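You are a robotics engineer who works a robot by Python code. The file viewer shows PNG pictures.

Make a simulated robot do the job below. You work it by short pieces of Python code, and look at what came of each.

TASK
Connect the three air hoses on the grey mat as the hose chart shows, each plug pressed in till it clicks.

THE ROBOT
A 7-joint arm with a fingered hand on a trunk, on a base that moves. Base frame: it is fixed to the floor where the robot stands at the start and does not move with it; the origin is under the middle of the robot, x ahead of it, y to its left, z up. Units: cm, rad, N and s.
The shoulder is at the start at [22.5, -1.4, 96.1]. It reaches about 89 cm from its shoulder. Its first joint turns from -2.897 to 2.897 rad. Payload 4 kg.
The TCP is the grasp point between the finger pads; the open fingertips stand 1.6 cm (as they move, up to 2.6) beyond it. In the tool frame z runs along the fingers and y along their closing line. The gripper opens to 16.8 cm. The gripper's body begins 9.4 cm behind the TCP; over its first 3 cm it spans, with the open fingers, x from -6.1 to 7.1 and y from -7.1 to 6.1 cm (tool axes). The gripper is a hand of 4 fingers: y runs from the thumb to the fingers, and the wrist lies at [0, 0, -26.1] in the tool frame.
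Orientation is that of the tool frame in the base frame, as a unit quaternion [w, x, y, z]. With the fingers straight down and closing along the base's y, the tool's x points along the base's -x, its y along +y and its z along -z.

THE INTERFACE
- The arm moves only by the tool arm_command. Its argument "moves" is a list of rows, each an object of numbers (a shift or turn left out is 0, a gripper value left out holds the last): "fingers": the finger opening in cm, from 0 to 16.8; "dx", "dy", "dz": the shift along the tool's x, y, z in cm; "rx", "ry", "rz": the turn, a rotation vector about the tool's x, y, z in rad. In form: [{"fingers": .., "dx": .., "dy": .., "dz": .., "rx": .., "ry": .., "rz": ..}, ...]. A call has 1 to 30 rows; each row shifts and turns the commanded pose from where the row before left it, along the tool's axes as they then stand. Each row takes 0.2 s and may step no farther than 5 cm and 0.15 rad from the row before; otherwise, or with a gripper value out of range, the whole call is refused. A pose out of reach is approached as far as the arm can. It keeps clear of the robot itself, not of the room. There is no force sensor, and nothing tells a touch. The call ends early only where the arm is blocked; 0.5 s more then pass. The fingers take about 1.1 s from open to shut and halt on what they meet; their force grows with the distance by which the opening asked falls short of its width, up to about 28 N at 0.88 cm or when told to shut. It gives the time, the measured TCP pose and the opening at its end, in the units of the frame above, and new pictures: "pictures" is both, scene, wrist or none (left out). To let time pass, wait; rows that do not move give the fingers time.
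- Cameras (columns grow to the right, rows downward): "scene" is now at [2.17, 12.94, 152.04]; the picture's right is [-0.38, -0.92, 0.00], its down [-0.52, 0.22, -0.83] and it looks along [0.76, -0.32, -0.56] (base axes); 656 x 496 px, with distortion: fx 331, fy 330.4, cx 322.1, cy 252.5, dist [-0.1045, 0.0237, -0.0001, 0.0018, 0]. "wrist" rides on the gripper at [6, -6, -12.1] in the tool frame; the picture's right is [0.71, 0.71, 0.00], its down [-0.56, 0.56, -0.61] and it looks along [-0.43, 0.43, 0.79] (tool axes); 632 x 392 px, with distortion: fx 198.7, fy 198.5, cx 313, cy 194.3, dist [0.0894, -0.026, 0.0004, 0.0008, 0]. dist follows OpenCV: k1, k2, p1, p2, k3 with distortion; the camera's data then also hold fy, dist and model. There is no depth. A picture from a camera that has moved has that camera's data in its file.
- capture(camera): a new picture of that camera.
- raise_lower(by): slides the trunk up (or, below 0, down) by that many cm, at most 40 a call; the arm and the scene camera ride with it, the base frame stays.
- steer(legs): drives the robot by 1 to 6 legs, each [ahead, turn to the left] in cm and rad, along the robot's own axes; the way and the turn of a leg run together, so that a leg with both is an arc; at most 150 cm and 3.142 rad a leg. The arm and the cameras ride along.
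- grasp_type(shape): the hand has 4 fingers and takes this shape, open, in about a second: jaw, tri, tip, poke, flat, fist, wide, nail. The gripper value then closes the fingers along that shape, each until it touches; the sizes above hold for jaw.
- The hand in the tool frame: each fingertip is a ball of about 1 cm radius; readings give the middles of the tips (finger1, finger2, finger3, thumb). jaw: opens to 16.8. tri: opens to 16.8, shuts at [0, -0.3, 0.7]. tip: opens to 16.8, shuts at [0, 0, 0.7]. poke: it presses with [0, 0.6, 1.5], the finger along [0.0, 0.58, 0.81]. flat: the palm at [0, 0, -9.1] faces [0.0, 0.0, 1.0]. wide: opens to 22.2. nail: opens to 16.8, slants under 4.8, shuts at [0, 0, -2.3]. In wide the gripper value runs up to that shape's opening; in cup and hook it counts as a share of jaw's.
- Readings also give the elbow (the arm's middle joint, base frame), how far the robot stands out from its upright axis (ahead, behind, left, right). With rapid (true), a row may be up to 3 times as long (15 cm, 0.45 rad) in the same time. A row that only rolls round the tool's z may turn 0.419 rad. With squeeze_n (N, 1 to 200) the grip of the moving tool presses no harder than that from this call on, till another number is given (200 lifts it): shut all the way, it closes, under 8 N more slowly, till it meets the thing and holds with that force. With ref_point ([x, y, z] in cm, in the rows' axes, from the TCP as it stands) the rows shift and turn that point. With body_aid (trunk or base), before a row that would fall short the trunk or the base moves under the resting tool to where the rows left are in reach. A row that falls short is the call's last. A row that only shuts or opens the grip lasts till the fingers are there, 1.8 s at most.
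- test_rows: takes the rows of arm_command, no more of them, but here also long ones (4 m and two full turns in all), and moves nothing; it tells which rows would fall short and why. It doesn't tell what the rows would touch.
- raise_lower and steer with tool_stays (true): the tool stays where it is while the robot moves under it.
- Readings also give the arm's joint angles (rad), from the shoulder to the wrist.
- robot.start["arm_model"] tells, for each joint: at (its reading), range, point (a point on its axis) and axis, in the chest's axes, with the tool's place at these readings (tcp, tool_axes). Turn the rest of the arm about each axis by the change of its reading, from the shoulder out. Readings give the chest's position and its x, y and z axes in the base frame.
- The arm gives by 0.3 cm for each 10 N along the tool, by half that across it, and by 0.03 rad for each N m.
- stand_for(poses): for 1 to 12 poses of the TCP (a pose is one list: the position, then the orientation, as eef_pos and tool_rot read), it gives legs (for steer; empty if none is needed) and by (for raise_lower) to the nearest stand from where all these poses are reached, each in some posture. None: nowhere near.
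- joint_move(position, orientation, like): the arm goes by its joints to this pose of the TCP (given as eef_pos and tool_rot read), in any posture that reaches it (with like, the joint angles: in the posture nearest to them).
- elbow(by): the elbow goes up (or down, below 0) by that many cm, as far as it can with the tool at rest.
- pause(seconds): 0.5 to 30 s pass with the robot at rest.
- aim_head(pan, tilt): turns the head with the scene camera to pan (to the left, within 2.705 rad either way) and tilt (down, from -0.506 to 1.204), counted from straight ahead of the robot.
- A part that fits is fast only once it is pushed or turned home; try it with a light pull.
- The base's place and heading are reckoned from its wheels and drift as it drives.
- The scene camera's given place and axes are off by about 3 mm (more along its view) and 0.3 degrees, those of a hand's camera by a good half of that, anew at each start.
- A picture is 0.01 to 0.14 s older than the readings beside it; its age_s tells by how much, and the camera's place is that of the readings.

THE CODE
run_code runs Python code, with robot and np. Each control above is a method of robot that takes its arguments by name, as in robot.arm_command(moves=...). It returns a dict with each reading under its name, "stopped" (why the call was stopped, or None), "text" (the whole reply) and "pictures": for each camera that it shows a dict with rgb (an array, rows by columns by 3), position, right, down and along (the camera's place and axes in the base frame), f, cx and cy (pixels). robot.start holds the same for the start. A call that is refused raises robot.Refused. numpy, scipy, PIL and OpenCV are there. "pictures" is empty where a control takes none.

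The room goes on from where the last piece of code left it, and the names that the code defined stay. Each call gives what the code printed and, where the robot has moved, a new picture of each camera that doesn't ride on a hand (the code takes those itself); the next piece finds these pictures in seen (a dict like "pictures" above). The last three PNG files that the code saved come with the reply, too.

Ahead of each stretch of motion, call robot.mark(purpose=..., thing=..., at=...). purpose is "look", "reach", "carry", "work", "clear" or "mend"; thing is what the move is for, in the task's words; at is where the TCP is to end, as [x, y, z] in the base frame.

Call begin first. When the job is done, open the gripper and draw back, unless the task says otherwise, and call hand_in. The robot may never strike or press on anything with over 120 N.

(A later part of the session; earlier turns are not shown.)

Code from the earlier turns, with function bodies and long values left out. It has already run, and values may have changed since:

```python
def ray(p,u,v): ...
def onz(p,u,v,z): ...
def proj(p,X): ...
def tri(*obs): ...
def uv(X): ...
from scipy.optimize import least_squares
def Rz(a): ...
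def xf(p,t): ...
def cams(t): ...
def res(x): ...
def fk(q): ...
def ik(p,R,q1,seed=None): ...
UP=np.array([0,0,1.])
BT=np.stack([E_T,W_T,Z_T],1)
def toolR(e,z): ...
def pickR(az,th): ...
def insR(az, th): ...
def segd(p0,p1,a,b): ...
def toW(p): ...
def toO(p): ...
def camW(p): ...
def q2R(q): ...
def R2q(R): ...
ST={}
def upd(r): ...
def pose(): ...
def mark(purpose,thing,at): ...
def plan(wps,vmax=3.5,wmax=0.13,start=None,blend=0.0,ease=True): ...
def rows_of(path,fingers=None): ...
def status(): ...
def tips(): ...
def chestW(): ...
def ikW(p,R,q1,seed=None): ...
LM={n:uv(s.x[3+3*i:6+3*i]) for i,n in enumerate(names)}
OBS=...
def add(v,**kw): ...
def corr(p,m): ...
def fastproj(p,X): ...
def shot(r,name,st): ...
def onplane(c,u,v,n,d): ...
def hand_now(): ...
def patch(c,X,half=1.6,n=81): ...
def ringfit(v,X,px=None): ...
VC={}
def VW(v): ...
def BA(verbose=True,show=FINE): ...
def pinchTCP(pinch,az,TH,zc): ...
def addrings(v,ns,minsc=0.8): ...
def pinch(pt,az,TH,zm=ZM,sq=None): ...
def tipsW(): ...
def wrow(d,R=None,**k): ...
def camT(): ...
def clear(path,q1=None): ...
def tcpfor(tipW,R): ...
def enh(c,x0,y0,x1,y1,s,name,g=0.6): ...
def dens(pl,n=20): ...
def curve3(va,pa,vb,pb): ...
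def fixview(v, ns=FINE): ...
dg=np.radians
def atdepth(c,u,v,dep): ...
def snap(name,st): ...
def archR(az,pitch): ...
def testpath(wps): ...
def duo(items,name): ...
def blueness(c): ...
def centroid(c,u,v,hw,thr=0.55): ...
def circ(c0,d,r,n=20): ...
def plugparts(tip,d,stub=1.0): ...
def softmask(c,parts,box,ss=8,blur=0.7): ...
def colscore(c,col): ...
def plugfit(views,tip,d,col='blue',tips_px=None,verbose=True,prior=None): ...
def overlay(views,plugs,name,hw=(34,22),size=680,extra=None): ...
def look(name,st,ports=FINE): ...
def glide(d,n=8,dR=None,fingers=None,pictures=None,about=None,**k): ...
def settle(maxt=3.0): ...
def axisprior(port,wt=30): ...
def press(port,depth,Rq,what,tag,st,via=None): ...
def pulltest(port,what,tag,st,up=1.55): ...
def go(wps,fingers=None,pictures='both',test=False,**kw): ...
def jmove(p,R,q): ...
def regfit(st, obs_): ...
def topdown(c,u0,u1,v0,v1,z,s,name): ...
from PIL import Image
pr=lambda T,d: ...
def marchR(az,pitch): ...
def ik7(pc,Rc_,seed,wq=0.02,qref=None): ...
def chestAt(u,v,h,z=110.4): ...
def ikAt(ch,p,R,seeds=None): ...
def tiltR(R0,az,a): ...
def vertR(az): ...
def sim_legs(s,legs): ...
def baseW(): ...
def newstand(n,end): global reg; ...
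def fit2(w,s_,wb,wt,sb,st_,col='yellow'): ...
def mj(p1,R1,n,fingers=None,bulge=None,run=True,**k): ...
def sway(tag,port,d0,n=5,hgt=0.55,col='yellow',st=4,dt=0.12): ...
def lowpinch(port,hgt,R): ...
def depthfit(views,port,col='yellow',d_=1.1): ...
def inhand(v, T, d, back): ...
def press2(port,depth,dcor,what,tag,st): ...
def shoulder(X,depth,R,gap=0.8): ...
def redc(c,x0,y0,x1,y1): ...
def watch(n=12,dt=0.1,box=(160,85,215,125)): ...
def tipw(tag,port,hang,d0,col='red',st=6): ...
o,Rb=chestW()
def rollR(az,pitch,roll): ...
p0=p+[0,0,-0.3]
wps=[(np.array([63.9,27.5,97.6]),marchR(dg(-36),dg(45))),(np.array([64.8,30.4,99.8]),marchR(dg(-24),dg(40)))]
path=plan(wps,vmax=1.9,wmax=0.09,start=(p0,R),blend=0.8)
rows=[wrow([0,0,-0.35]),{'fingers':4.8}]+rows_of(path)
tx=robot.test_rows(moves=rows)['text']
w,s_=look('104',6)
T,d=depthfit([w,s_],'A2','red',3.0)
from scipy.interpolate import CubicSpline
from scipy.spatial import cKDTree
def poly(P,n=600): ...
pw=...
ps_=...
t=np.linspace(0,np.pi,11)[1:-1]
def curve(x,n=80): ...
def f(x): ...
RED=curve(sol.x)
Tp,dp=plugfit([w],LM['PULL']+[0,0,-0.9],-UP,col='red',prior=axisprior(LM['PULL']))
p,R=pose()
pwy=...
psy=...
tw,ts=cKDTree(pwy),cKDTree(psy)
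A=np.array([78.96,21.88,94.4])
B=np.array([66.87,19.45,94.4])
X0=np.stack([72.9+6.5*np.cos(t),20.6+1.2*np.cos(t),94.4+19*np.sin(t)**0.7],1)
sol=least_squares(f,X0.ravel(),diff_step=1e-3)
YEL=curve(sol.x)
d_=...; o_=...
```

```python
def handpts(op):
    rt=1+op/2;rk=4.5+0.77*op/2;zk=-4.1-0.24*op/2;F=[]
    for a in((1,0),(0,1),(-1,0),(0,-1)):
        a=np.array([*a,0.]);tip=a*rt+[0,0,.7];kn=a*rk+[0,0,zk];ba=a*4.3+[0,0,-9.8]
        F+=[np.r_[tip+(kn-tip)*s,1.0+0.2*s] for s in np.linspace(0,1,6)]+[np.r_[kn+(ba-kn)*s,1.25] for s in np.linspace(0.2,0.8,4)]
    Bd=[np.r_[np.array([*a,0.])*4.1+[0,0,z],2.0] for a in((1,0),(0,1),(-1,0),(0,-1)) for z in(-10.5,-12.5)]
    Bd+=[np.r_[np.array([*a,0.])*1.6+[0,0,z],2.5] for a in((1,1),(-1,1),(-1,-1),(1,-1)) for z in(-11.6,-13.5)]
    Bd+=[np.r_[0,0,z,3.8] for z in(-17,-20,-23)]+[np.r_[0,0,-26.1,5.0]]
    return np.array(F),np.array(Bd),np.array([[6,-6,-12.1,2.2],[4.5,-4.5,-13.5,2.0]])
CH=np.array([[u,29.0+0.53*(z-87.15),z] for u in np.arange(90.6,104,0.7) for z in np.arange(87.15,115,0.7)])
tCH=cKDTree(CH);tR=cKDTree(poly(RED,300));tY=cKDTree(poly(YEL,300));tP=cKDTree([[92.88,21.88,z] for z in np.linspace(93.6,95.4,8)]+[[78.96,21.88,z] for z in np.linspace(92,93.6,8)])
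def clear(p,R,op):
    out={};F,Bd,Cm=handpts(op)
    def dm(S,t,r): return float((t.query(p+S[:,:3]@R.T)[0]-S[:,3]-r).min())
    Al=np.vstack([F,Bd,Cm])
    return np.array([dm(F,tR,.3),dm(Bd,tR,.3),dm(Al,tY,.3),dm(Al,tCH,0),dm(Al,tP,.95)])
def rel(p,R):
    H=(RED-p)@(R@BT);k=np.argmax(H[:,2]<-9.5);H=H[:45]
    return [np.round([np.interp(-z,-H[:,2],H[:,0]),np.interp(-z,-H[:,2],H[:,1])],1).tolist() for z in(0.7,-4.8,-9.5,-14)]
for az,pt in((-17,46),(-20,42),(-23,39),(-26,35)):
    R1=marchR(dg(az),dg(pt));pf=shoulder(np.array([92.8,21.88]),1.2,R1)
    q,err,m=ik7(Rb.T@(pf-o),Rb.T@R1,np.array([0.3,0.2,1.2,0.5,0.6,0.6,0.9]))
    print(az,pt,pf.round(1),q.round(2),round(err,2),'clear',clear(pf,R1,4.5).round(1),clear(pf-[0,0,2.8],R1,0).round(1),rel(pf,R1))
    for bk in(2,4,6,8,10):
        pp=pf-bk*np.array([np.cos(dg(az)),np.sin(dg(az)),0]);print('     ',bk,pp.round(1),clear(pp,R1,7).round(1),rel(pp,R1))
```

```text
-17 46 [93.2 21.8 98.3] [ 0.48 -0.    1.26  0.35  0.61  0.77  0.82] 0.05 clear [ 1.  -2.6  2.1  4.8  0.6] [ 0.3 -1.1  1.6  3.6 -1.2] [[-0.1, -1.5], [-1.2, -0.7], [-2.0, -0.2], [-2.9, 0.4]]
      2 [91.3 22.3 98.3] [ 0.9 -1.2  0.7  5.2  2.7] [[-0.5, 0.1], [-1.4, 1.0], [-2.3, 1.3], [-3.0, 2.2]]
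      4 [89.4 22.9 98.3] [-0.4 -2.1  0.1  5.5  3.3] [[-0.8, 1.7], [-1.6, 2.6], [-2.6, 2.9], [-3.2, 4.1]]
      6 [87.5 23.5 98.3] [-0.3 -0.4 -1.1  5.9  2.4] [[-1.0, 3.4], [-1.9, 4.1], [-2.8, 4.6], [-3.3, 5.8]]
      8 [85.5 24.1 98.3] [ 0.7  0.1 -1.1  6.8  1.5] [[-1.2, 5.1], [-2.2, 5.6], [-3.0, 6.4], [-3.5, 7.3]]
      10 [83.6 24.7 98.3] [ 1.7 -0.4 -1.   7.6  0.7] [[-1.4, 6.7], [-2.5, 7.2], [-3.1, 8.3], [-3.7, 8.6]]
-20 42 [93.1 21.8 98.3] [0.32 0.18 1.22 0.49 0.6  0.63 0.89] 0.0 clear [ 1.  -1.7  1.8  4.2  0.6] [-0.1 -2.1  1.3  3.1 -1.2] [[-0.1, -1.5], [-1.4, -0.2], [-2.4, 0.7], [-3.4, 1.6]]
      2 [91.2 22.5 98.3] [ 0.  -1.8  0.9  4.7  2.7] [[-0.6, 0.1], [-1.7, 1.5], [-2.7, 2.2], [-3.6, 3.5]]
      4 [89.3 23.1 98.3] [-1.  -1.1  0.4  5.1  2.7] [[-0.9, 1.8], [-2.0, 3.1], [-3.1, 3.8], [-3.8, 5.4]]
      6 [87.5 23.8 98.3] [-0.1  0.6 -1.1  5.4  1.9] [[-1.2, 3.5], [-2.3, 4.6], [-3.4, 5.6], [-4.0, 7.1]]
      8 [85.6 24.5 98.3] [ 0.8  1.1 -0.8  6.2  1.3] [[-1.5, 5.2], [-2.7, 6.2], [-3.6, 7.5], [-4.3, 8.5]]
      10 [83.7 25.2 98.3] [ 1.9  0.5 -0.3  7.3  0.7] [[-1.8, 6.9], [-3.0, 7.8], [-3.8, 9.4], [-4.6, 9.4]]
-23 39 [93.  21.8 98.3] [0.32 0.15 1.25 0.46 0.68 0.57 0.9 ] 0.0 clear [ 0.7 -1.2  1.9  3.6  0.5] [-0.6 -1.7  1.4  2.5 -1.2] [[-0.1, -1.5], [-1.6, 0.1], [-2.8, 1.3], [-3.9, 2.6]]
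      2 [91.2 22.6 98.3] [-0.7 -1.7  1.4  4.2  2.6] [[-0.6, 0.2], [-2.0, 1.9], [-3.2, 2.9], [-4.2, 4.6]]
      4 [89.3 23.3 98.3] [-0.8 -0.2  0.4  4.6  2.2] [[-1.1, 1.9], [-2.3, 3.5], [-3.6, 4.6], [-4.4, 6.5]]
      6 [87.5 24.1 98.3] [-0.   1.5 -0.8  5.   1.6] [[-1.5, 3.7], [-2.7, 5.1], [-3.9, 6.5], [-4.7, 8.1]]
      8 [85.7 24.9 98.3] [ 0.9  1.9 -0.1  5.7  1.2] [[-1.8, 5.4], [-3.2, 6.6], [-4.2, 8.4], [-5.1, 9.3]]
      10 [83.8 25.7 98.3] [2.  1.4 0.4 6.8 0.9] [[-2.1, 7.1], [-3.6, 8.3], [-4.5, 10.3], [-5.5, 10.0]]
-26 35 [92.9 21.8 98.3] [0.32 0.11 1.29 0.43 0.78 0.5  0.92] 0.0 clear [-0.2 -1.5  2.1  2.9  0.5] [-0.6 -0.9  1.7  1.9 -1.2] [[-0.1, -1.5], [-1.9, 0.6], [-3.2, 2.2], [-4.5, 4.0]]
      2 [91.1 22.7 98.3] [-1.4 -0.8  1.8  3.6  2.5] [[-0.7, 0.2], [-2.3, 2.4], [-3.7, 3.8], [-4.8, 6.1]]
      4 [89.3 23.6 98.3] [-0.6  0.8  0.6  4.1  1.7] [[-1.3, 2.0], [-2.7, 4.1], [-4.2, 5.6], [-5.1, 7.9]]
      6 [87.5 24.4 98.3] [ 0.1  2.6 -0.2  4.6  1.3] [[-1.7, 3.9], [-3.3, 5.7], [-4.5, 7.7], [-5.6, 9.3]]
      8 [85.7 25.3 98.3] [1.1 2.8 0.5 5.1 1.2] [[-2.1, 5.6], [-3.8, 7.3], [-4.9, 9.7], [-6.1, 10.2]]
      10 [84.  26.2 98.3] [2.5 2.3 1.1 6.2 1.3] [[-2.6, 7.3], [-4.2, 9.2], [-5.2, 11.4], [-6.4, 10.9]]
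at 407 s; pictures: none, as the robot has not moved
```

```python
R1=marchR(dg(-19),dg(42));pf=shoulder(np.array([92.8,21.88]),1.2,R1)
wps=[(np.array([76,30.9,100.6]),marchR(dg(-19),dg(41))),(np.array([87.5,29.2,100.5]),marchR(dg(-16),dg(42))),(np.array([91.6,26.4,100.0]),marchR(dg(-16),dg(42)))]
path=plan(wps,vmax=3.0,wmax=0.08,blend=1.2)
fop=lambda i,n: round(float(np.interp(i,[0,n-5,n-2],[4.8,4.8,7.5])),2)
q=np.array(ST['joint angles'])
full=path+[(wps[-1][0]+(pf-wps[-1][0])*x+np.array([0.5,0,0.6])*4*x*(1-x),marchR(dg(-16-3*x),dg(42))) for x in np.linspace(0,1,7)[1:]]
for i,(pp,RR) in enumerate(full):
    op=fop(i,len(path)-1) if i<len(path) else np.interp(i-len(path),[0,2,5],[7.5,7.5,4.6])
    q,err,m=ik7(Rb.T@(pp-o),Rb.T@RR,q);P=fk(q)[2]@Rb.T+o
    print(np.round(pp,1),round(op,1),np.round(q,2),round(err,2),'J5',np.round(P[4],1),clear(pp,RR,op).round(1),rel(pp,RR) if i>len(path)-3 else '')
print(robot.test_rows(moves=rows_of(full))['text'][:300])
```

```text
[64.9 30.3 99.9] 4.8 [-0.94  1.33  0.66  1.5   0.65  0.24  1.23] 0.0 J5 [ 40.   40.5 119.7] [ 2.7 11.6  6.5 22.2 14.2] 
[ 66.2  30.4 100. ] 4.8 [-0.91  1.3   0.68  1.46  0.63  0.25  1.21] 0.0 J5 [ 41.2  40.3 119.8] [ 2.2 10.6  6.  21.  13.2] 
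[ 68.7  30.5 100.2] 4.8 [-0.84  1.26  0.71  1.39  0.6   0.28  1.17] 0.0 J5 [ 43.6  39.9 120. ] [ 2.   8.8  5.3 18.6 11.5] 
[ 71.5  30.7 100.3] 4.8 [-0.75  1.19  0.75  1.31  0.57  0.31  1.12] 0.0 J5 [ 46.3  39.5 120.1] [ 1.7  7.   5.2 15.7  9.9] 
[ 74.4  30.7 100.5] 4.8 [-0.66  1.12  0.79  1.21  0.55  0.35  1.08] 0.0 J5 [ 49.   39.1 120.2] [ 1.7  5.4  5.8 13.   8.5] 
[ 77.3  30.6 100.6] 4.8 [-0.56  1.04  0.84  1.12  0.53  0.39  1.04] 0.0 J5 [ 51.8  38.5 120.2] [ 2.7  4.2  4.8 10.3  7. ] 
[ 80.1  30.3 100.6] 4.8 [-0.46  0.95  0.89  1.02  0.52  0.43  1.01] 0.0 J5 [ 54.5  37.8 120. ] [3.8 3.5 4.1 7.8 6. ] 
[ 83.   29.9 100.5] 5.7 [-0.34  0.84  0.95  0.91  0.51  0.48  0.98] 0.0 J5 [ 57.3  37.1 119.8] [3.  3.7 4.6 5.5 5.6] 
[ 85.8  29.3 100.5] 6.6 [-0.21  0.71  1.01  0.8   0.51  0.53  0.94] 0.0 J5 [ 60.   36.3 119.4] [1.3 4.1 3.7 4.1 5.3] 
[ 88.4  28.3 100.3] 7.5 [-0.07  0.57  1.08  0.68  0.52  0.57  0.91] 0.0 J5 [ 62.6  35.3 119. ] [1.1 3.1 2.7 2.6 4.9] 
[ 90.5  27.1 100.1] 7.5 [0.07 0.43 1.14 0.58 0.54 0.61 0.88] 0.0 J5 [ 64.6  34.1 118.5] [1.7 2.  3.  2.2 3.9] [[-5.4, 0.7], [-6.2, 1.8], [-7.1, 2.6], [-7.6, 4.1]]
[ 91.6  26.4 100. ] 7.5 [0.15 0.33 1.17 0.51 0.56 0.64 0.87] 0.0 J5 [ 65.7  33.5 118.2] [2.  1.6 3.5 2.3 2.6] [[-4.8, -0.3], [-5.6, 0.9], [-6.5, 1.6], [-7.1, 3.1]]
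[ 92.1  25.6 100.1] 7.5 [0.21 0.26 1.19 0.47 0.58 0.66 0.85] 0.0 J5 [ 66.3  33.  118.1] [1.2 1.3 3.7 2.7 1.9] [[-4.2, -0.9], [-5.0, 0.3], [-5.9, 1.0], [-6.5, 2.5]]
[ 92.5  24.9 100. ] 7.5 [0.27 0.21 1.21 0.44 0.6  0.67 0.85] 0.0 J5 [ 66.8  32.4 117.9] [0.7 0.6 3.3 3.1 1.4] [[-3.4, -1.4], [-4.3, -0.1], [-5.3, 0.6], [-5.9, 2.0]]
[92.9 24.1 99.8] 7.5 [0.3  0.18 1.22 0.42 0.61 0.67 0.84] 0.0 J5 [ 67.2  31.9 117.7] [ 0.5 -0.1  3.   3.4  1.1] [[-2.7, -1.6], [-3.6, -0.4], [-4.6, 0.3], [-5.3, 1.6]]
[93.  23.3 99.4] 6.5 [0.3  0.18 1.23 0.42 0.6  0.67 0.85] 0.0 J5 [ 67.4  31.3 117.4] [ 0.4 -0.8  2.6  3.9  0.8] [[-1.9, -1.8], [-2.9, -0.5], [-3.8, 0.3], [-4.6, 1.4]]
[93.1 22.5 98.9] 5.6 [0.28 0.23 1.23 0.44 0.59 0.65 0.86] 0.0 J5 [ 67.6  30.7 117. ] [ 0.6 -1.4  2.2  4.1  0.6] [[-1.0, -1.7], [-2.2, -0.4], [-3.1, 0.4], [-3.9, 1.4]]
[93.1 21.8 98.3] 4.6 [0.25 0.29 1.23 0.47 0.56 0.63 0.87] 0.0 J5 [ 67.6  30.1 116.5] [ 1.  -1.8  1.7  4.4  0.6] [[-0.1, -1.5], [-1.4, -0.2], [-2.3, 0.6], [-3.2, 1.5]]
every row is in reach
fingertips at the last pose, as now bent (base frame): [[66.6, -38.6, 99.6], [63.3, -41.9, 99.6], [60.9, -39.6, 96.1], [64.3, -36.3, 96.2]]
at 407 s; pictures: scene
```

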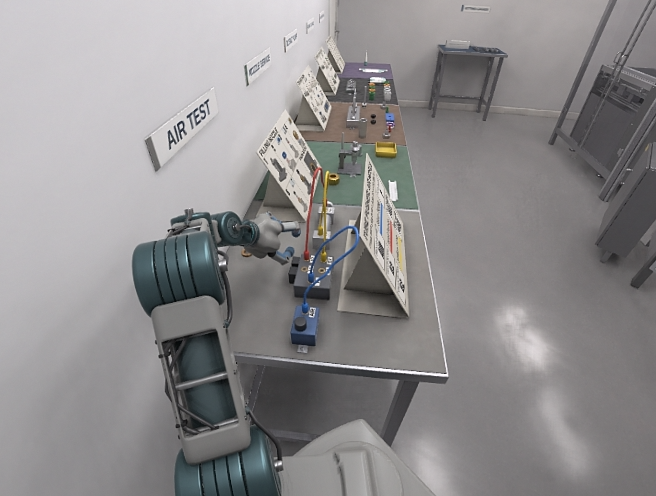

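```python
wps=[(np.array([76,30.7,100.6]),marchR(dg(-19),dg(41))),(np.array([87.5,28.8,100.6]),marchR(dg(-16),dg(42))),(np.array([91.4,26.2,100.1]),marchR(dg(-16),dg(42)))]
path=plan(wps,vmax=2.8,wmax=0.08,blend=1.2)
fop=lambda i,n: round(float(np.interp(i,[0,n-5,n-2],[4.8,4.8,7.2])),2)
print(np.min([clear(pp,RR,fop(max(0,i-1),len(path)-1)) for i,(pp,RR) in enumerate(path)],0))
rows=rows_of(path,fop);tx=robot.test_rows(moves=rows)['text'];assert tx.startswith('every row'),tx
mark('reach','red hose plug in PULL',pf)
r=upd(robot.arm_command(moves=rows));status()
w,s_=look('105',6)
Image.fromarray(w['rgb']).resize((1264,784),Image.LANCZOS).save('w.png')
enh(s_,220,120,390,290,6,'b.png',0.75)
Tp,dp=plugfit([w],LM['PULL']+[0,0,-1.1],-UP,col='red',prior=axisprior(LM['PULL']));print(Tp-LM['PULL'])
overlay([w,s_],[(Tp,dp)],'a.png',(50,20),extra=[LM['PULL']])
```

```text
[1.04 1.39 2.75 2.59 2.72]
t 409.9 tcp [ 91.23  26.03 100.  ] z [ 0.71 -0.21 -0.67] e [0.28 0.96 0.  ] w 7.15 q [0.124, 0.375, 1.162, 0.529, 0.55, 0.637, 0.874] stop None
rings [[], ['B1']]
tip [93.08 21.88 90.4 ] dir [ 0.16  0.01 -0.99] lean 9.3
[ 0.18  0.01 -1.05]
at 410 s; pictures: scene, w.png, b.png, a.png
```

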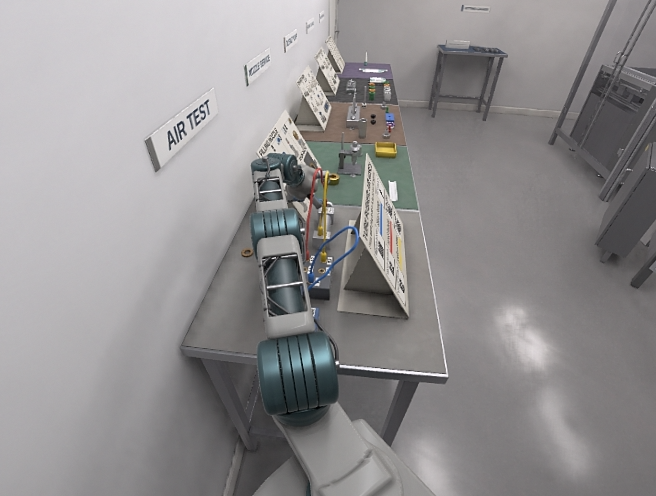

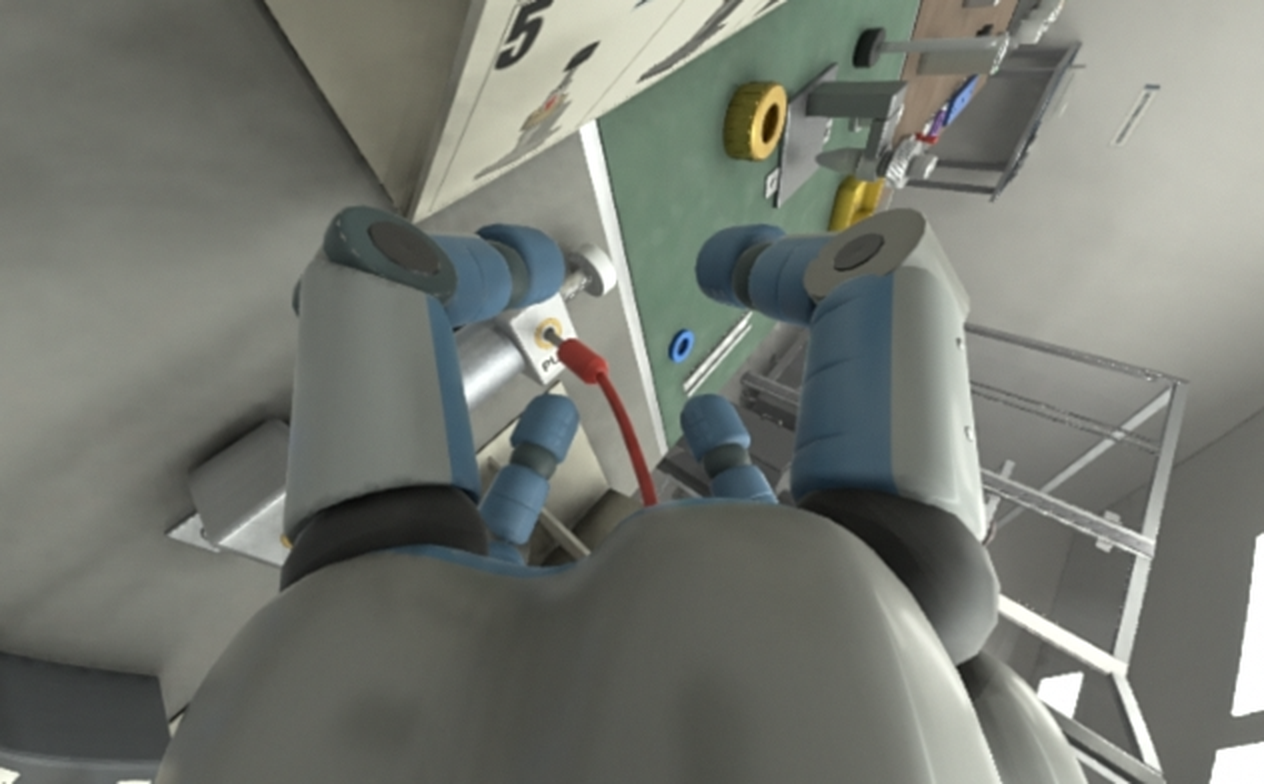

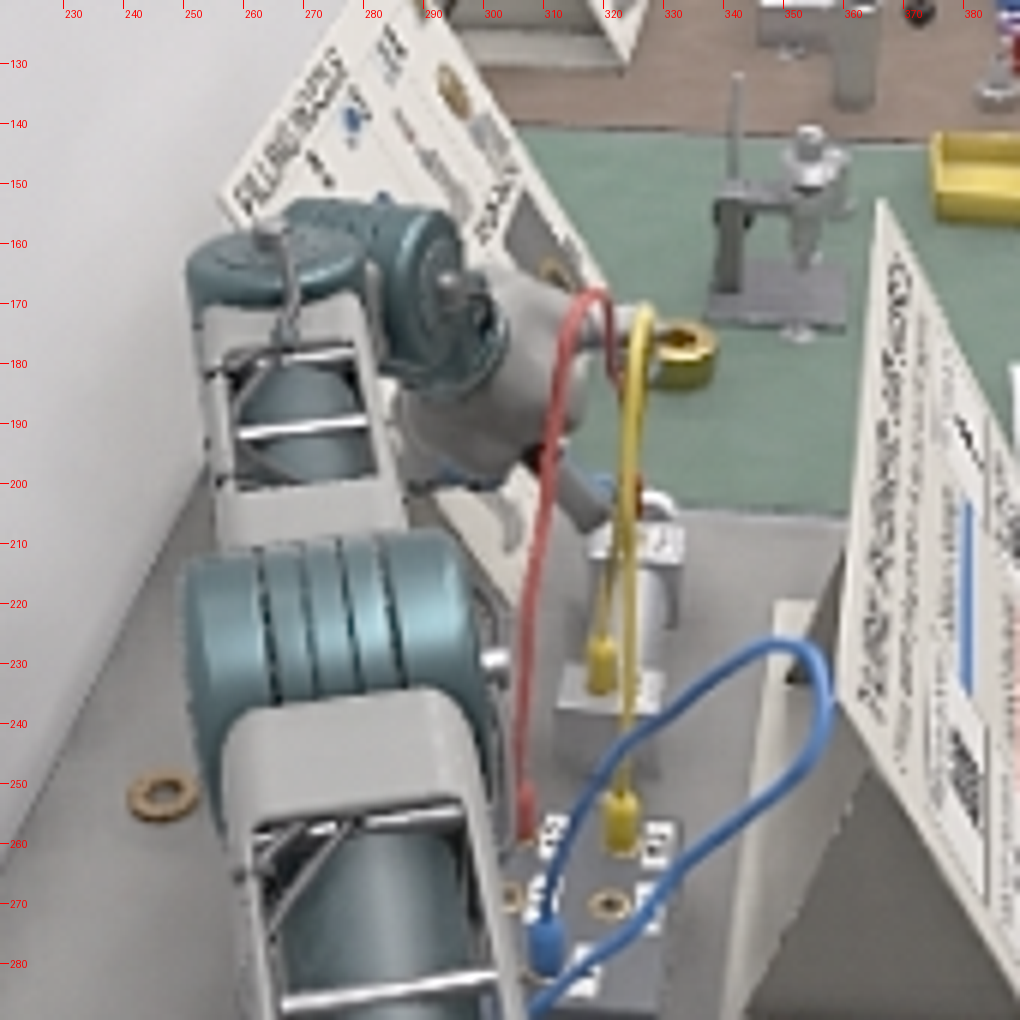

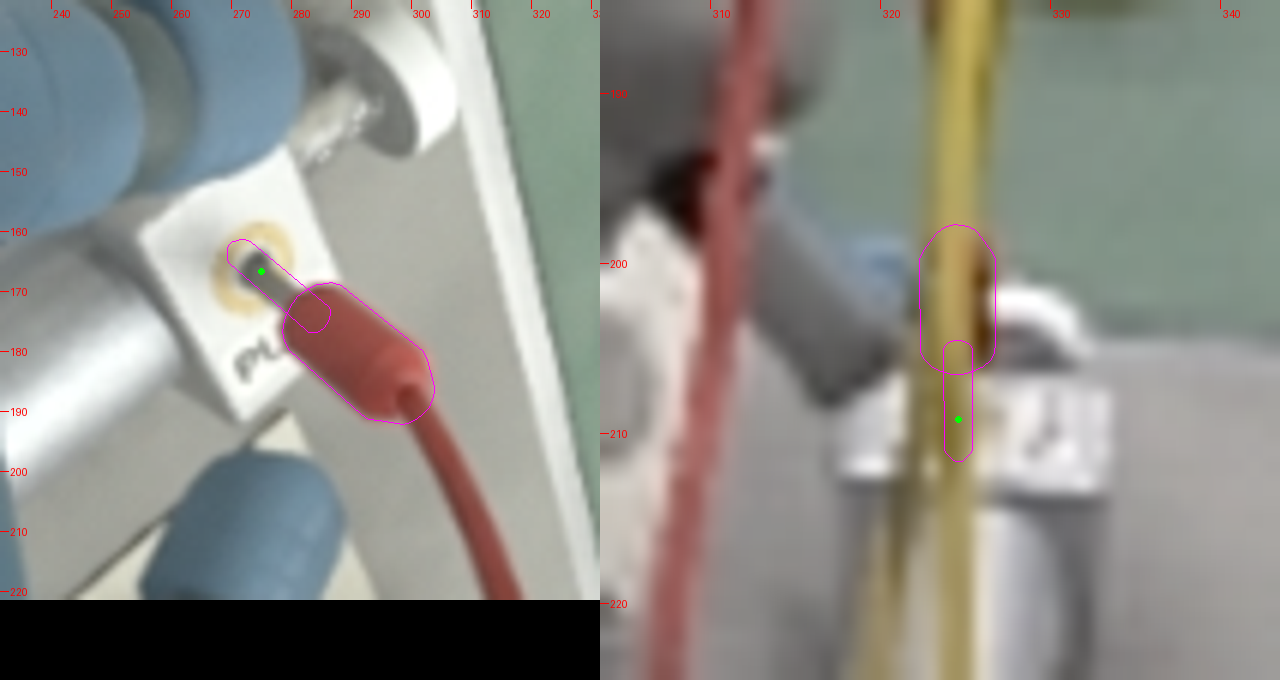

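```python
print(ringfit('W105',LM['PULL']),fastproj(w,LM['PULL']),LM['PULL'])
OBS['PULL']['W105']=np.array([273.4,166.3]);fixview('W105');w=VW('W105');print(fastproj(w,LM['PULL']),VC['W105'])
w4=VW('W104')
Tp,dp=plugfit([w,w4],LM['PULL']+[0,0,-1.1],-UP,col='red',prior=axisprior(LM['PULL']));print(Tp-LM['PULL'],'top',Tp-6*dp)
Tq,dq=plugfit([w],LM['PULL']+[0,0,-1.1],-UP,col='red',prior=axisprior(LM['PULL']));print(Tq-LM['PULL'],'top',Tq-6*dq)
print('hose foot',tri((w,299.2,187.5),(w4,411.3,72.5)))
print('hose at 1.5..',[ (lambda od:(od[0]+od[1]*(21.8-od[0][1])/od[1][1]).round(2))(ray(w,*px)) for px in((299.2,187.5),(303.5,193),(309,204),(314,216),(320,233))])
overlay([w,w4],[(Tp,dp)],'a.png',(34,22),extra=[LM['PULL']])
print(inhand('W105',Tp,dp,6.0))
```

```text
((np.float64(273.91819794476567), np.float64(166.42985113896236)), np.float64(0.832637734435864)) [[275.16 166.79]] [92.91 21.88 91.44]
[[273.64 166.36]] [ 0.11  0.03  0.03 -0.    0.    0.  ]
tip [93.06 21.87 90.58] dir [ 0.15 -0.01 -0.99] lean 8.7
[ 0.15 -0.01 -0.87] top [92.15 21.93 96.51]
tip [93.05 21.89 90.57] dir [ 0.14  0.02 -0.99] lean 8.3
[ 0.14  0.01 -0.88] top [92.19 21.79 96.5 ]
hose foot (array([92.15, 21.94, 96.35]), [0.06, 0.06])
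hose at 1.5.. [array([92.19, 21.8 , 96.32]), array([91.89, 21.8 , 97.21]), array([91.18, 21.8 , 98.6 ]), array([90.43, 21.8 , 99.88]), array([ 89.44,  21.8 , 101.41])]
(array([-3.64, -1.35,  3.85]), array([92.06, 22.01, 96.39]))
at 410 s; pictures: a.png
```

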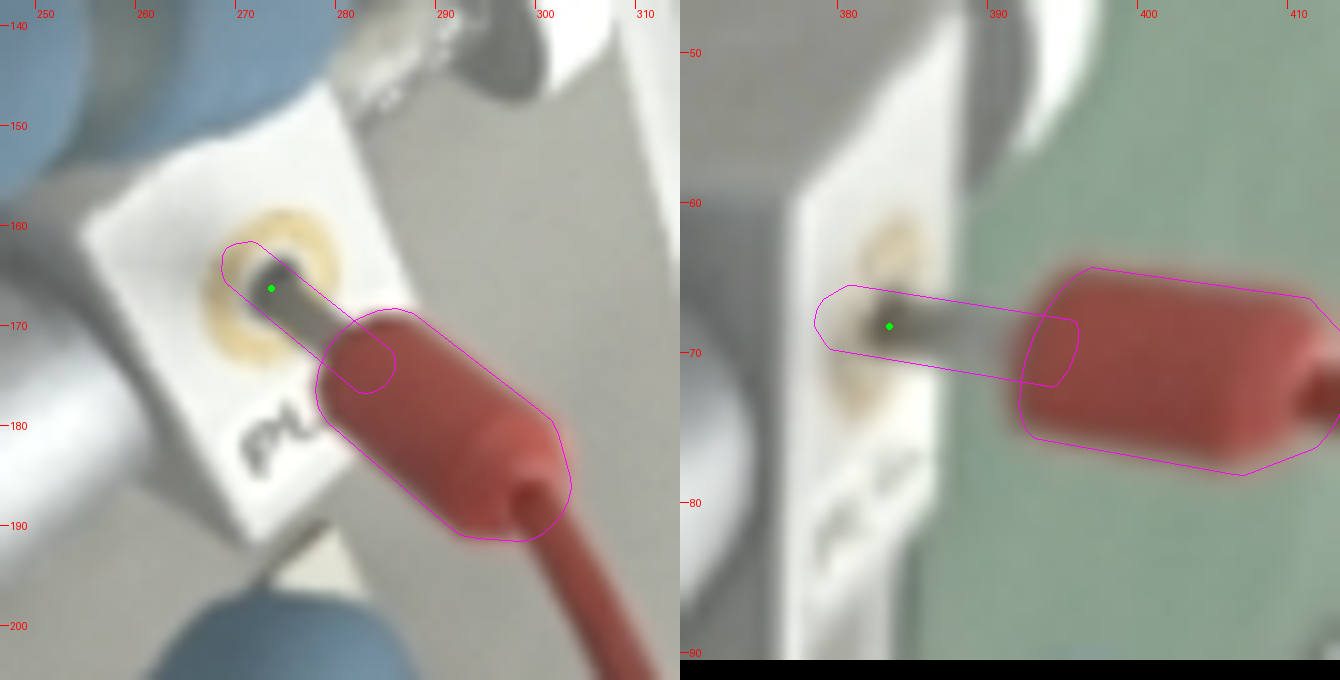

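```python
tP=cKDTree([Tp-s*dp for s in np.linspace(3.6,5.1,8)]+[[78.96,21.88,z] for z in np.linspace(92,93.6,8)])
R1=marchR(dg(-18),dg(43));pf=shoulder(np.array([91.92,21.95]),1.0,R1);print(pf)
p,R=pose();n=8;b=np.array([0.25,0,0.5])
fo=lambda i,n: round(float(np.interp(i,[0,3,n-1],[7.2,7.2,4.6])),2)
tt=np.linspace(0,1,n+1);ss=tt**3*(10-15*tt+6*tt*tt)
for i,x in enumerate(ss):
    pp=p+(pf-p)*x+b*4*x*(1-x);RR=marchR(dg(-16-2*x),dg(42+x));print(pp.round(1),fo(max(i-1,0),n),clear(pp,RR,fo(max(i-1,0),n)).round(1))
mark('reach','red hose plug in PULL',pf)
mj(pf,R1,n,fingers=fo,bulge=b)
w,s_=look('106',6)
Image.fromarray(w['rgb']).resize((1264,784),Image.LANCZOS).save('w.png')
enh(s_,220,120,390,290,6,'b.png',0.75)
overlay([w,s_],[(Tp,dp)],'a.png',(50,20),extra=[LM['PULL']])
```

```text
[92.25 21.84 98.5 ]
[ 91.2  26.  100. ] 7.2 [1.5 1.2 3.2 2.9 2.2]
[ 91.3  26.  100. ] 7.2 [1.5 1.1 3.2 2.9 2.1]
[ 91.4  25.6 100. ] 7.2 [1.5 0.9 3.2 3.1 1.9]
[ 91.7  24.9 100. ] 7.2 [1.2 0.4 2.9 3.5 1.5]
[92.  23.9 99.8] 7.2 [ 1.1 -0.2  2.3  4.   1.2]
[92.2 23.  99.3] 6.55 [ 1.2 -1.   1.7  4.7  1.1]
[92.2 22.3 98.8] 5.9 [ 1.2 -1.5  1.3  4.9  1. ]
[92.2 21.9 98.6] 5.25 [ 1.3 -1.6  1.1  5.   1. ]
[92.2 21.8 98.5] 4.6 [ 1.2 -1.6  1.   5.1  0.6]
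t 412.4 tcp [92.35 21.88 98.46] z [ 0.7  -0.22 -0.68] e [ 0.3   0.95 -0.  ] w 4.33 q [0.147, 0.426, 1.176, 0.552, 0.489, 0.606, 0.887] stop None
rings [[], ['B1']]
at 412 s; pictures: scene, w.png, b.png, a.png
```

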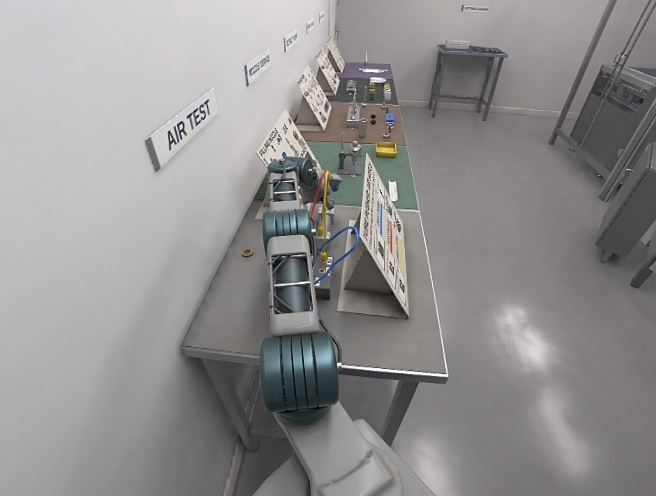

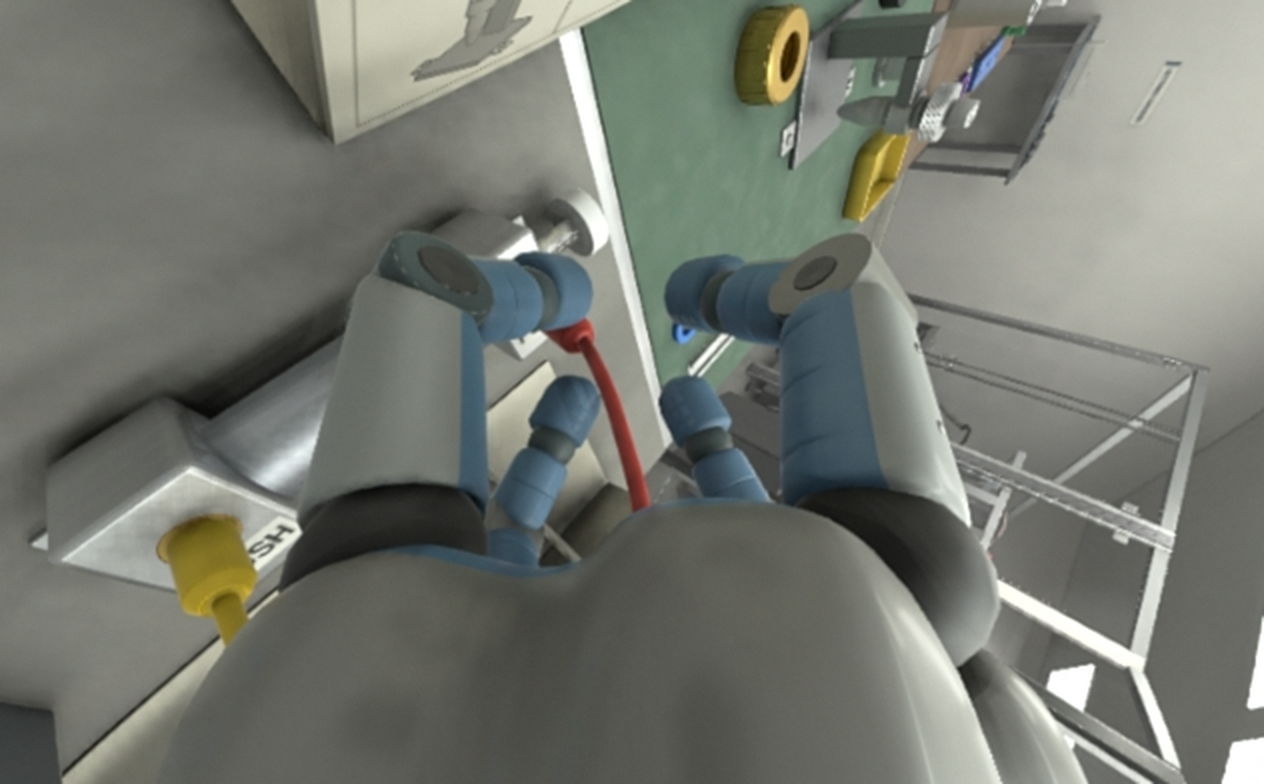

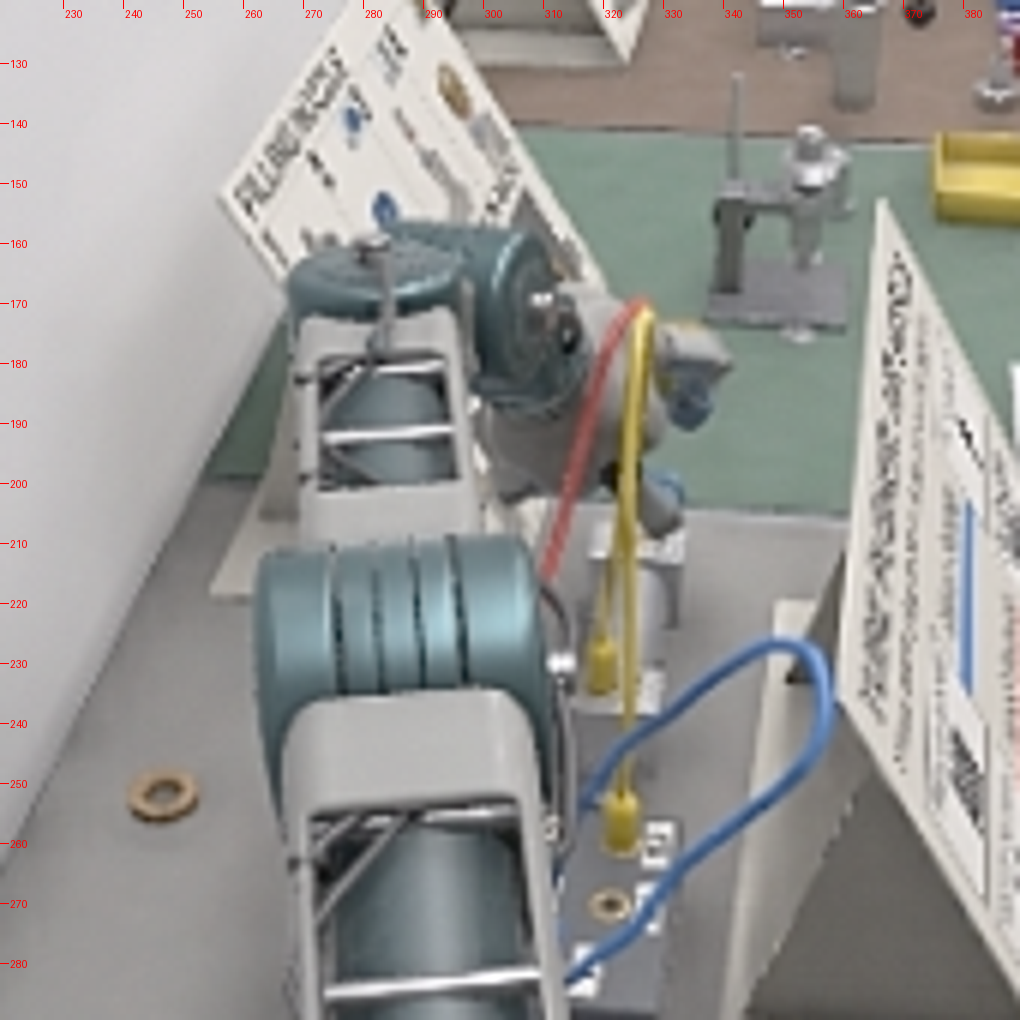

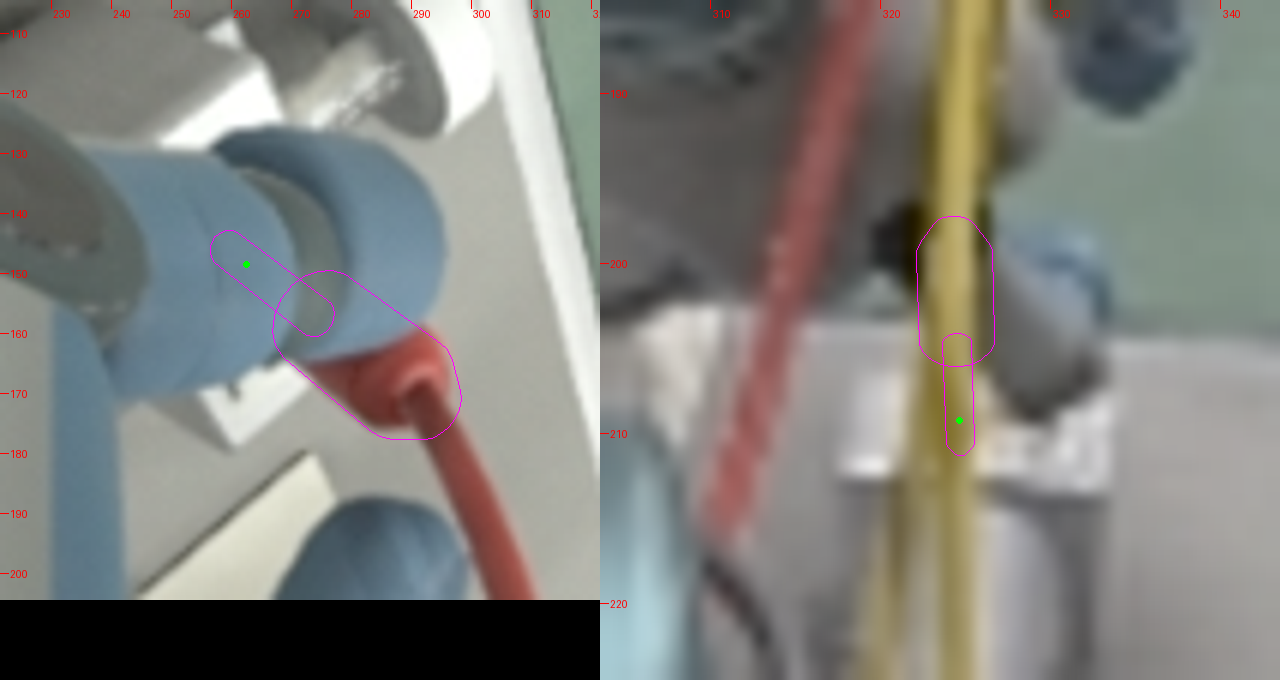

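```python
p,R=pose();RB=R@BT
print('pads close at',p+RB@[0,-0.9,0.7],' design point',p+RB@[0,-1.2,0.65])
for px in((291.7,170),(295,176),(299,184),(303,192)):
    o_,d_=ray(w,*px);X=o_+d_*(21.95-o_[1])/d_[1];print(px,X.round(2),(RB.T@(X-p)).round(2))
print(onz(w,291.7,170,96.25), tri((VW('W105'),299.2,187.5),(w,291.7,170)))
print('PUSH plug check',fastproj(w,LM['PUSH']),fastproj(w,LM['PUSH']+[0,0,2.85]))
print(tipsW())
```

```text
pads close at [92.26 21.91 97.32]  design point [92.03 21.98 97.14]
(291.7, 170) [92.26 21.95 96.17] [ 0.04 -1.76  1.48]
(295, 176) [91.92 21.95 96.89] [-0.06 -1.44  0.75]
(299, 184) [91.47 21.95 97.77] [-0.2  -1.09 -0.16]
(303, 192) [91.06 21.95 98.58] [-0.32 -0.76 -0.99]
[92.21 22.03 96.25] (array([91.29, 23.61, 97.82]), [0.02, 0.02])
PUSH plug check [[102.26 270.42]] [[112.11 300.22]]
[[94.93 23.37 99.53]
 [93.66 19.11 99.64]
 [90.72 20.04 96.39]
 [92.05 24.32 96.26]]
at 412 s; pictures: none, as the robot has not moved
```

```python
mark('reach','red hose plug in PULL',p+[-0.2,0.03,-0.1])
r=upd(robot.arm_command(moves=[wrow([-0.2,0.03,-0.1],fingers=3.0),{'fingers':0},{}],squeeze_n=28));status()
print(ST['fingertips']);print(tipsW())
w,s_=look('107',6)
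Image.fromarray(w['rgb']).resize((1264,784),Image.LANCZOS).save('w.png')
overlay([w,s_],[(Tp,dp)],'a.png',(50,20),extra=[LM['PULL']])
```

```text
t 414.4 tcp [92.07 21.86 98.54] z [ 0.7  -0.22 -0.68] e [0.3  0.95 0.  ] w 0.04 q [0.124, 0.456, 1.168, 0.571, 0.48, 0.597, 0.892] stop None
[[0.81, 0.0, 1.02], [-0.01, 1.21, 0.95], [-1.53, -0.01, 0.76], [-0.01, -1.48, 0.83]]
[[93.33 22.06 98.27]
 [93.02 20.65 98.52]
 [91.58 20.89 97.22]
 [92.29 22.88 97.2 ]]
rings [[], ['B1']]
Traceback (most recent call last):
  File "code188", line 6, in <module>
    overlay([w,s_],[(Tp,dp)],'a.png',(50,20),extra=[LM['PULL']])
    ~~~~~~~^^^^^^^^^^^^^^^^^^^^^^^^^^^^^^^^^^^^^^^^^^^^^^^^^^^^^
  File "code49", line 54, in overlay
    for P in plugparts(T,d)[::2]:
             ~~~~~~~~~^^^^^
  File "code49", line 7, in plugparts
    body=np.vstack([circ(f,d,RB-0.06),circ(f-0.08*d,d,RB),circ(f-LB*d,d,RB),circ(f-(LB+LT)*d,d,RT_)])
                    ~~~~^^^^^^^^^^^^^
  File "code49", line 4, in circ
    a=np.cross(d,[0.3,0.5,0.81]);a/=np.linalg.norm(a);b=np.cross(d,a);t=np.linspace(0,2*np.pi,n,endpoint=False)[:,None];return c0+r*(np.cos(t)*a+np.sin(t)*b)
                                                                                                                                  ~^^~~~~~~~~~~~~~~~~~~~~~~~~
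ValueError: operands could not be broadcast together with shapes (3,3) (20,3)
at 414 s; pictures: scene, w.png
```

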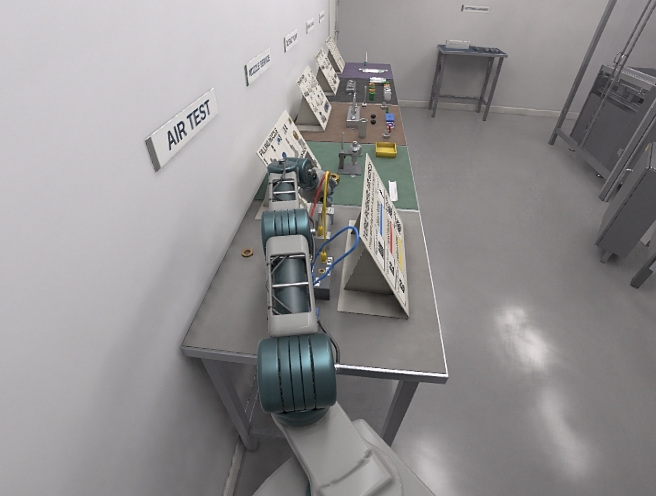

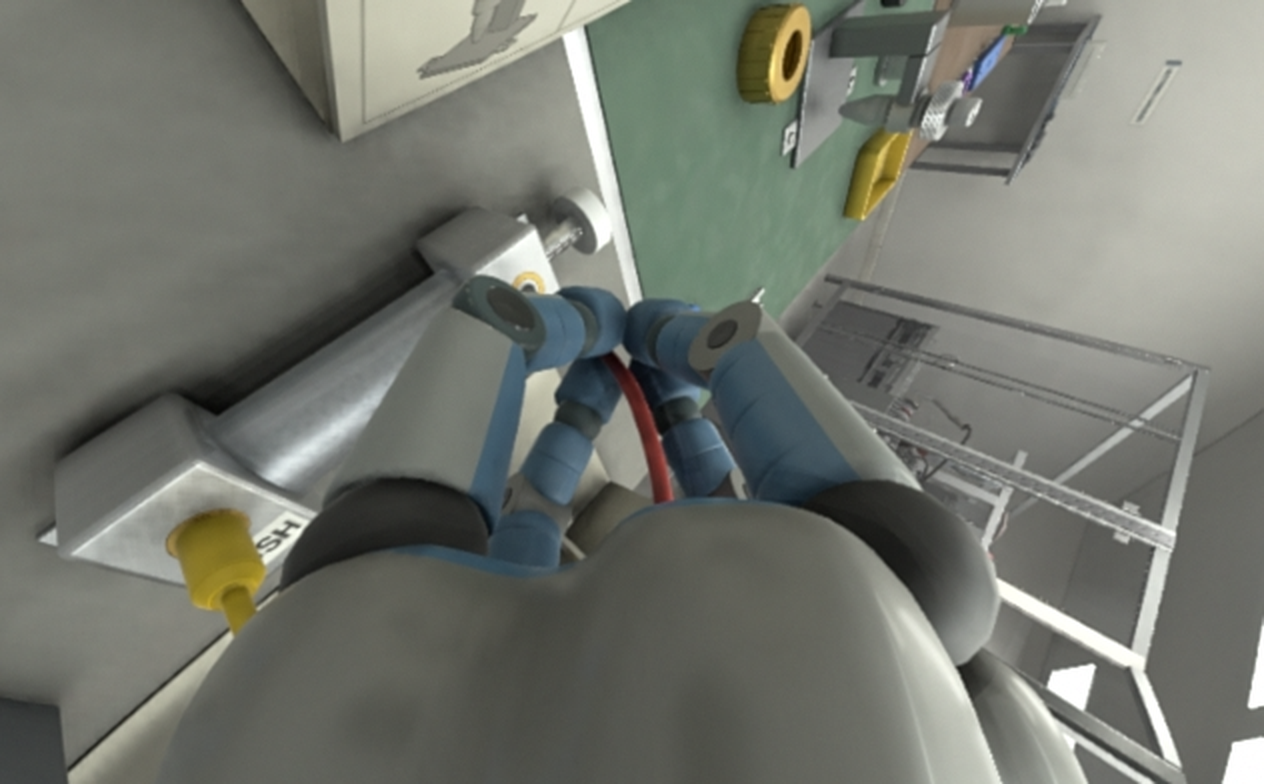

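```python
import linecache
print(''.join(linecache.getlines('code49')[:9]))
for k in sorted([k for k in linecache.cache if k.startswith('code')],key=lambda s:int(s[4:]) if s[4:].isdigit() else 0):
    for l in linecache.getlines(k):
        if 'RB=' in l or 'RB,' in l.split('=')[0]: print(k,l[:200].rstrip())
enh(w,235,115,345,215,9,'a.png',0.75)
```

```text
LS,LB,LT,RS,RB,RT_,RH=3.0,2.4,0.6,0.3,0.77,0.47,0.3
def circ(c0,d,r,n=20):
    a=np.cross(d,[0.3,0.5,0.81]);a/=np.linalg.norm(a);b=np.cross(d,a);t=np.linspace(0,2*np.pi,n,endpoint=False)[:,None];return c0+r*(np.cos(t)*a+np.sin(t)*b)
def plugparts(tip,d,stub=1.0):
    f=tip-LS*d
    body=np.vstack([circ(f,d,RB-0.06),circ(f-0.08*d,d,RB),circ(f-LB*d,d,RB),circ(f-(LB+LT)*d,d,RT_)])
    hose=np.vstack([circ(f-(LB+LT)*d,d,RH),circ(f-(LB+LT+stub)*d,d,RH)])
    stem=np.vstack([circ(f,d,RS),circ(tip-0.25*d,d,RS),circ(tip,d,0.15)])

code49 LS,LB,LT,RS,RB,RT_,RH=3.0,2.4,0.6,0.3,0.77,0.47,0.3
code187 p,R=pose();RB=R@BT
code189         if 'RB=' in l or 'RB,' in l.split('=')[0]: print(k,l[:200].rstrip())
at 414 s; pictures: a.png
```

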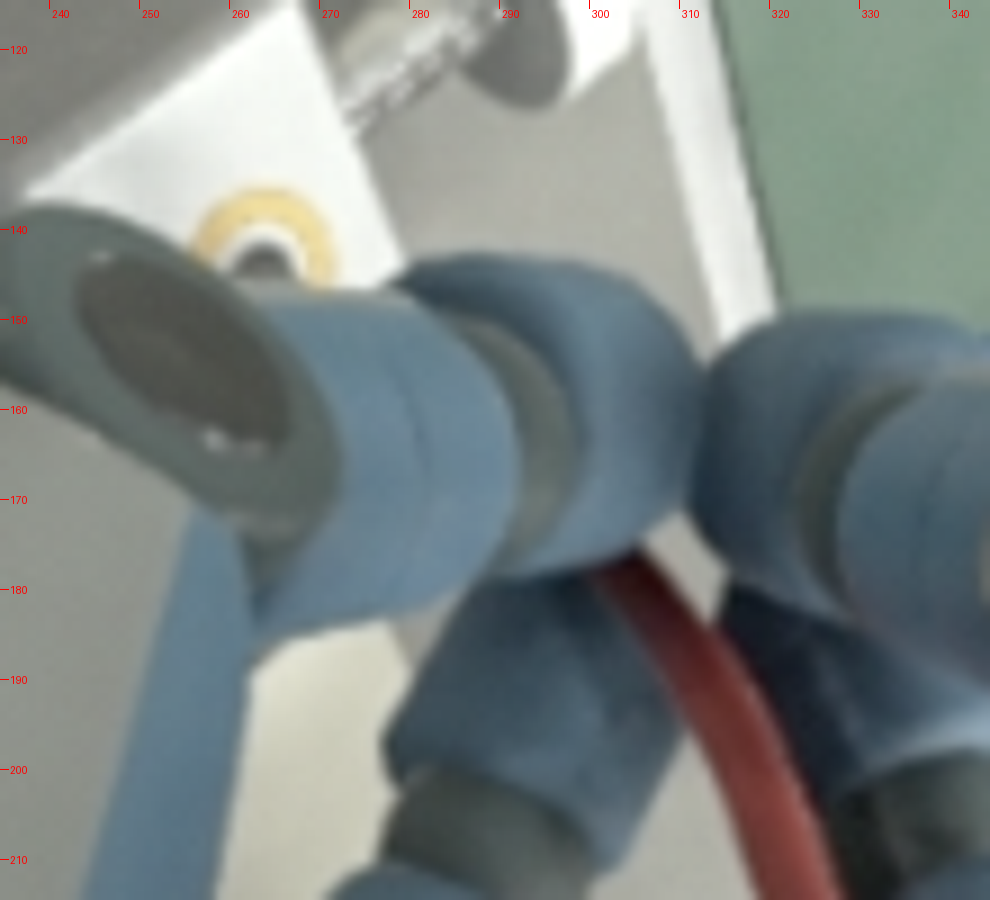

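```python
RB=0.77
port_raw=onz(w,263.7,143.9,91.38);mid=(tipsW()[2]+tipsW()[3])/2;print('port raw',port_raw,'mid',mid)
lat=np.r_[port_raw[:2]+[-0.22,0.0]-mid[:2],0];print('lat',lat)
assert np.linalg.norm(lat)<1.0
L=mid[2]-95.2+1.3
fz=[.03,.07,.14,.18,.18,.15,.12,.08,.05];fl=[.3,.4,.25,.05,0,0,0,0,0]
p1=pose()[0];rows=[wrow(lat*a+np.array([0,0,-L*b])) for a,b in zip(fl,fz)]
tx=robot.test_rows(moves=rows)['text'];assert tx.startswith('every row'),tx
mark('work','red hose plug in PULL',p1+lat+[0,0,-2.1])
r=upd(robot.arm_command(moves=rows));status();print(r['stopped'])
print('asked',L,'moved',pose()[0]-p1);print(tipsW());print(ST['fingertips'])
w,s_=look('108',6)
Image.fromarray(w['rgb']).resize((1264,784),Image.LANCZOS).save('w.png')
overlay([w,s_],[(LM['PULL']+[0,0,-3.0],-UP)],'a.png',(50,26),extra=[LM['PULL']])
```

```text
port raw [92.99 22.08 91.38] mid [91.93 21.88 97.21]
lat [0.84 0.2  0.  ]
t 416.4 tcp [92.97 22.06 96.24] z [ 0.71 -0.22 -0.67] e [0.3  0.95 0.01] w 0.01 q [0.187, 0.374, 1.243, 0.524, 0.487, 0.565, 0.915] stop None
None
asked 3.3131197264641825 moved [ 0.9  0.2 -2.3]
[[94.06 22.14 95.92]
 [93.83 20.97 96.15]
 [92.65 21.29 95.12]
 [93.03 22.96 95.22]]
[[0.6, 0.02, 0.96], [-0.05, 1.05, 0.91], [-1.21, -0.03, 0.69], [-0.03, -1.26, 0.52]]
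rings [[], ['B1']]
at 416 s; pictures: scene, w.png, a.png
```

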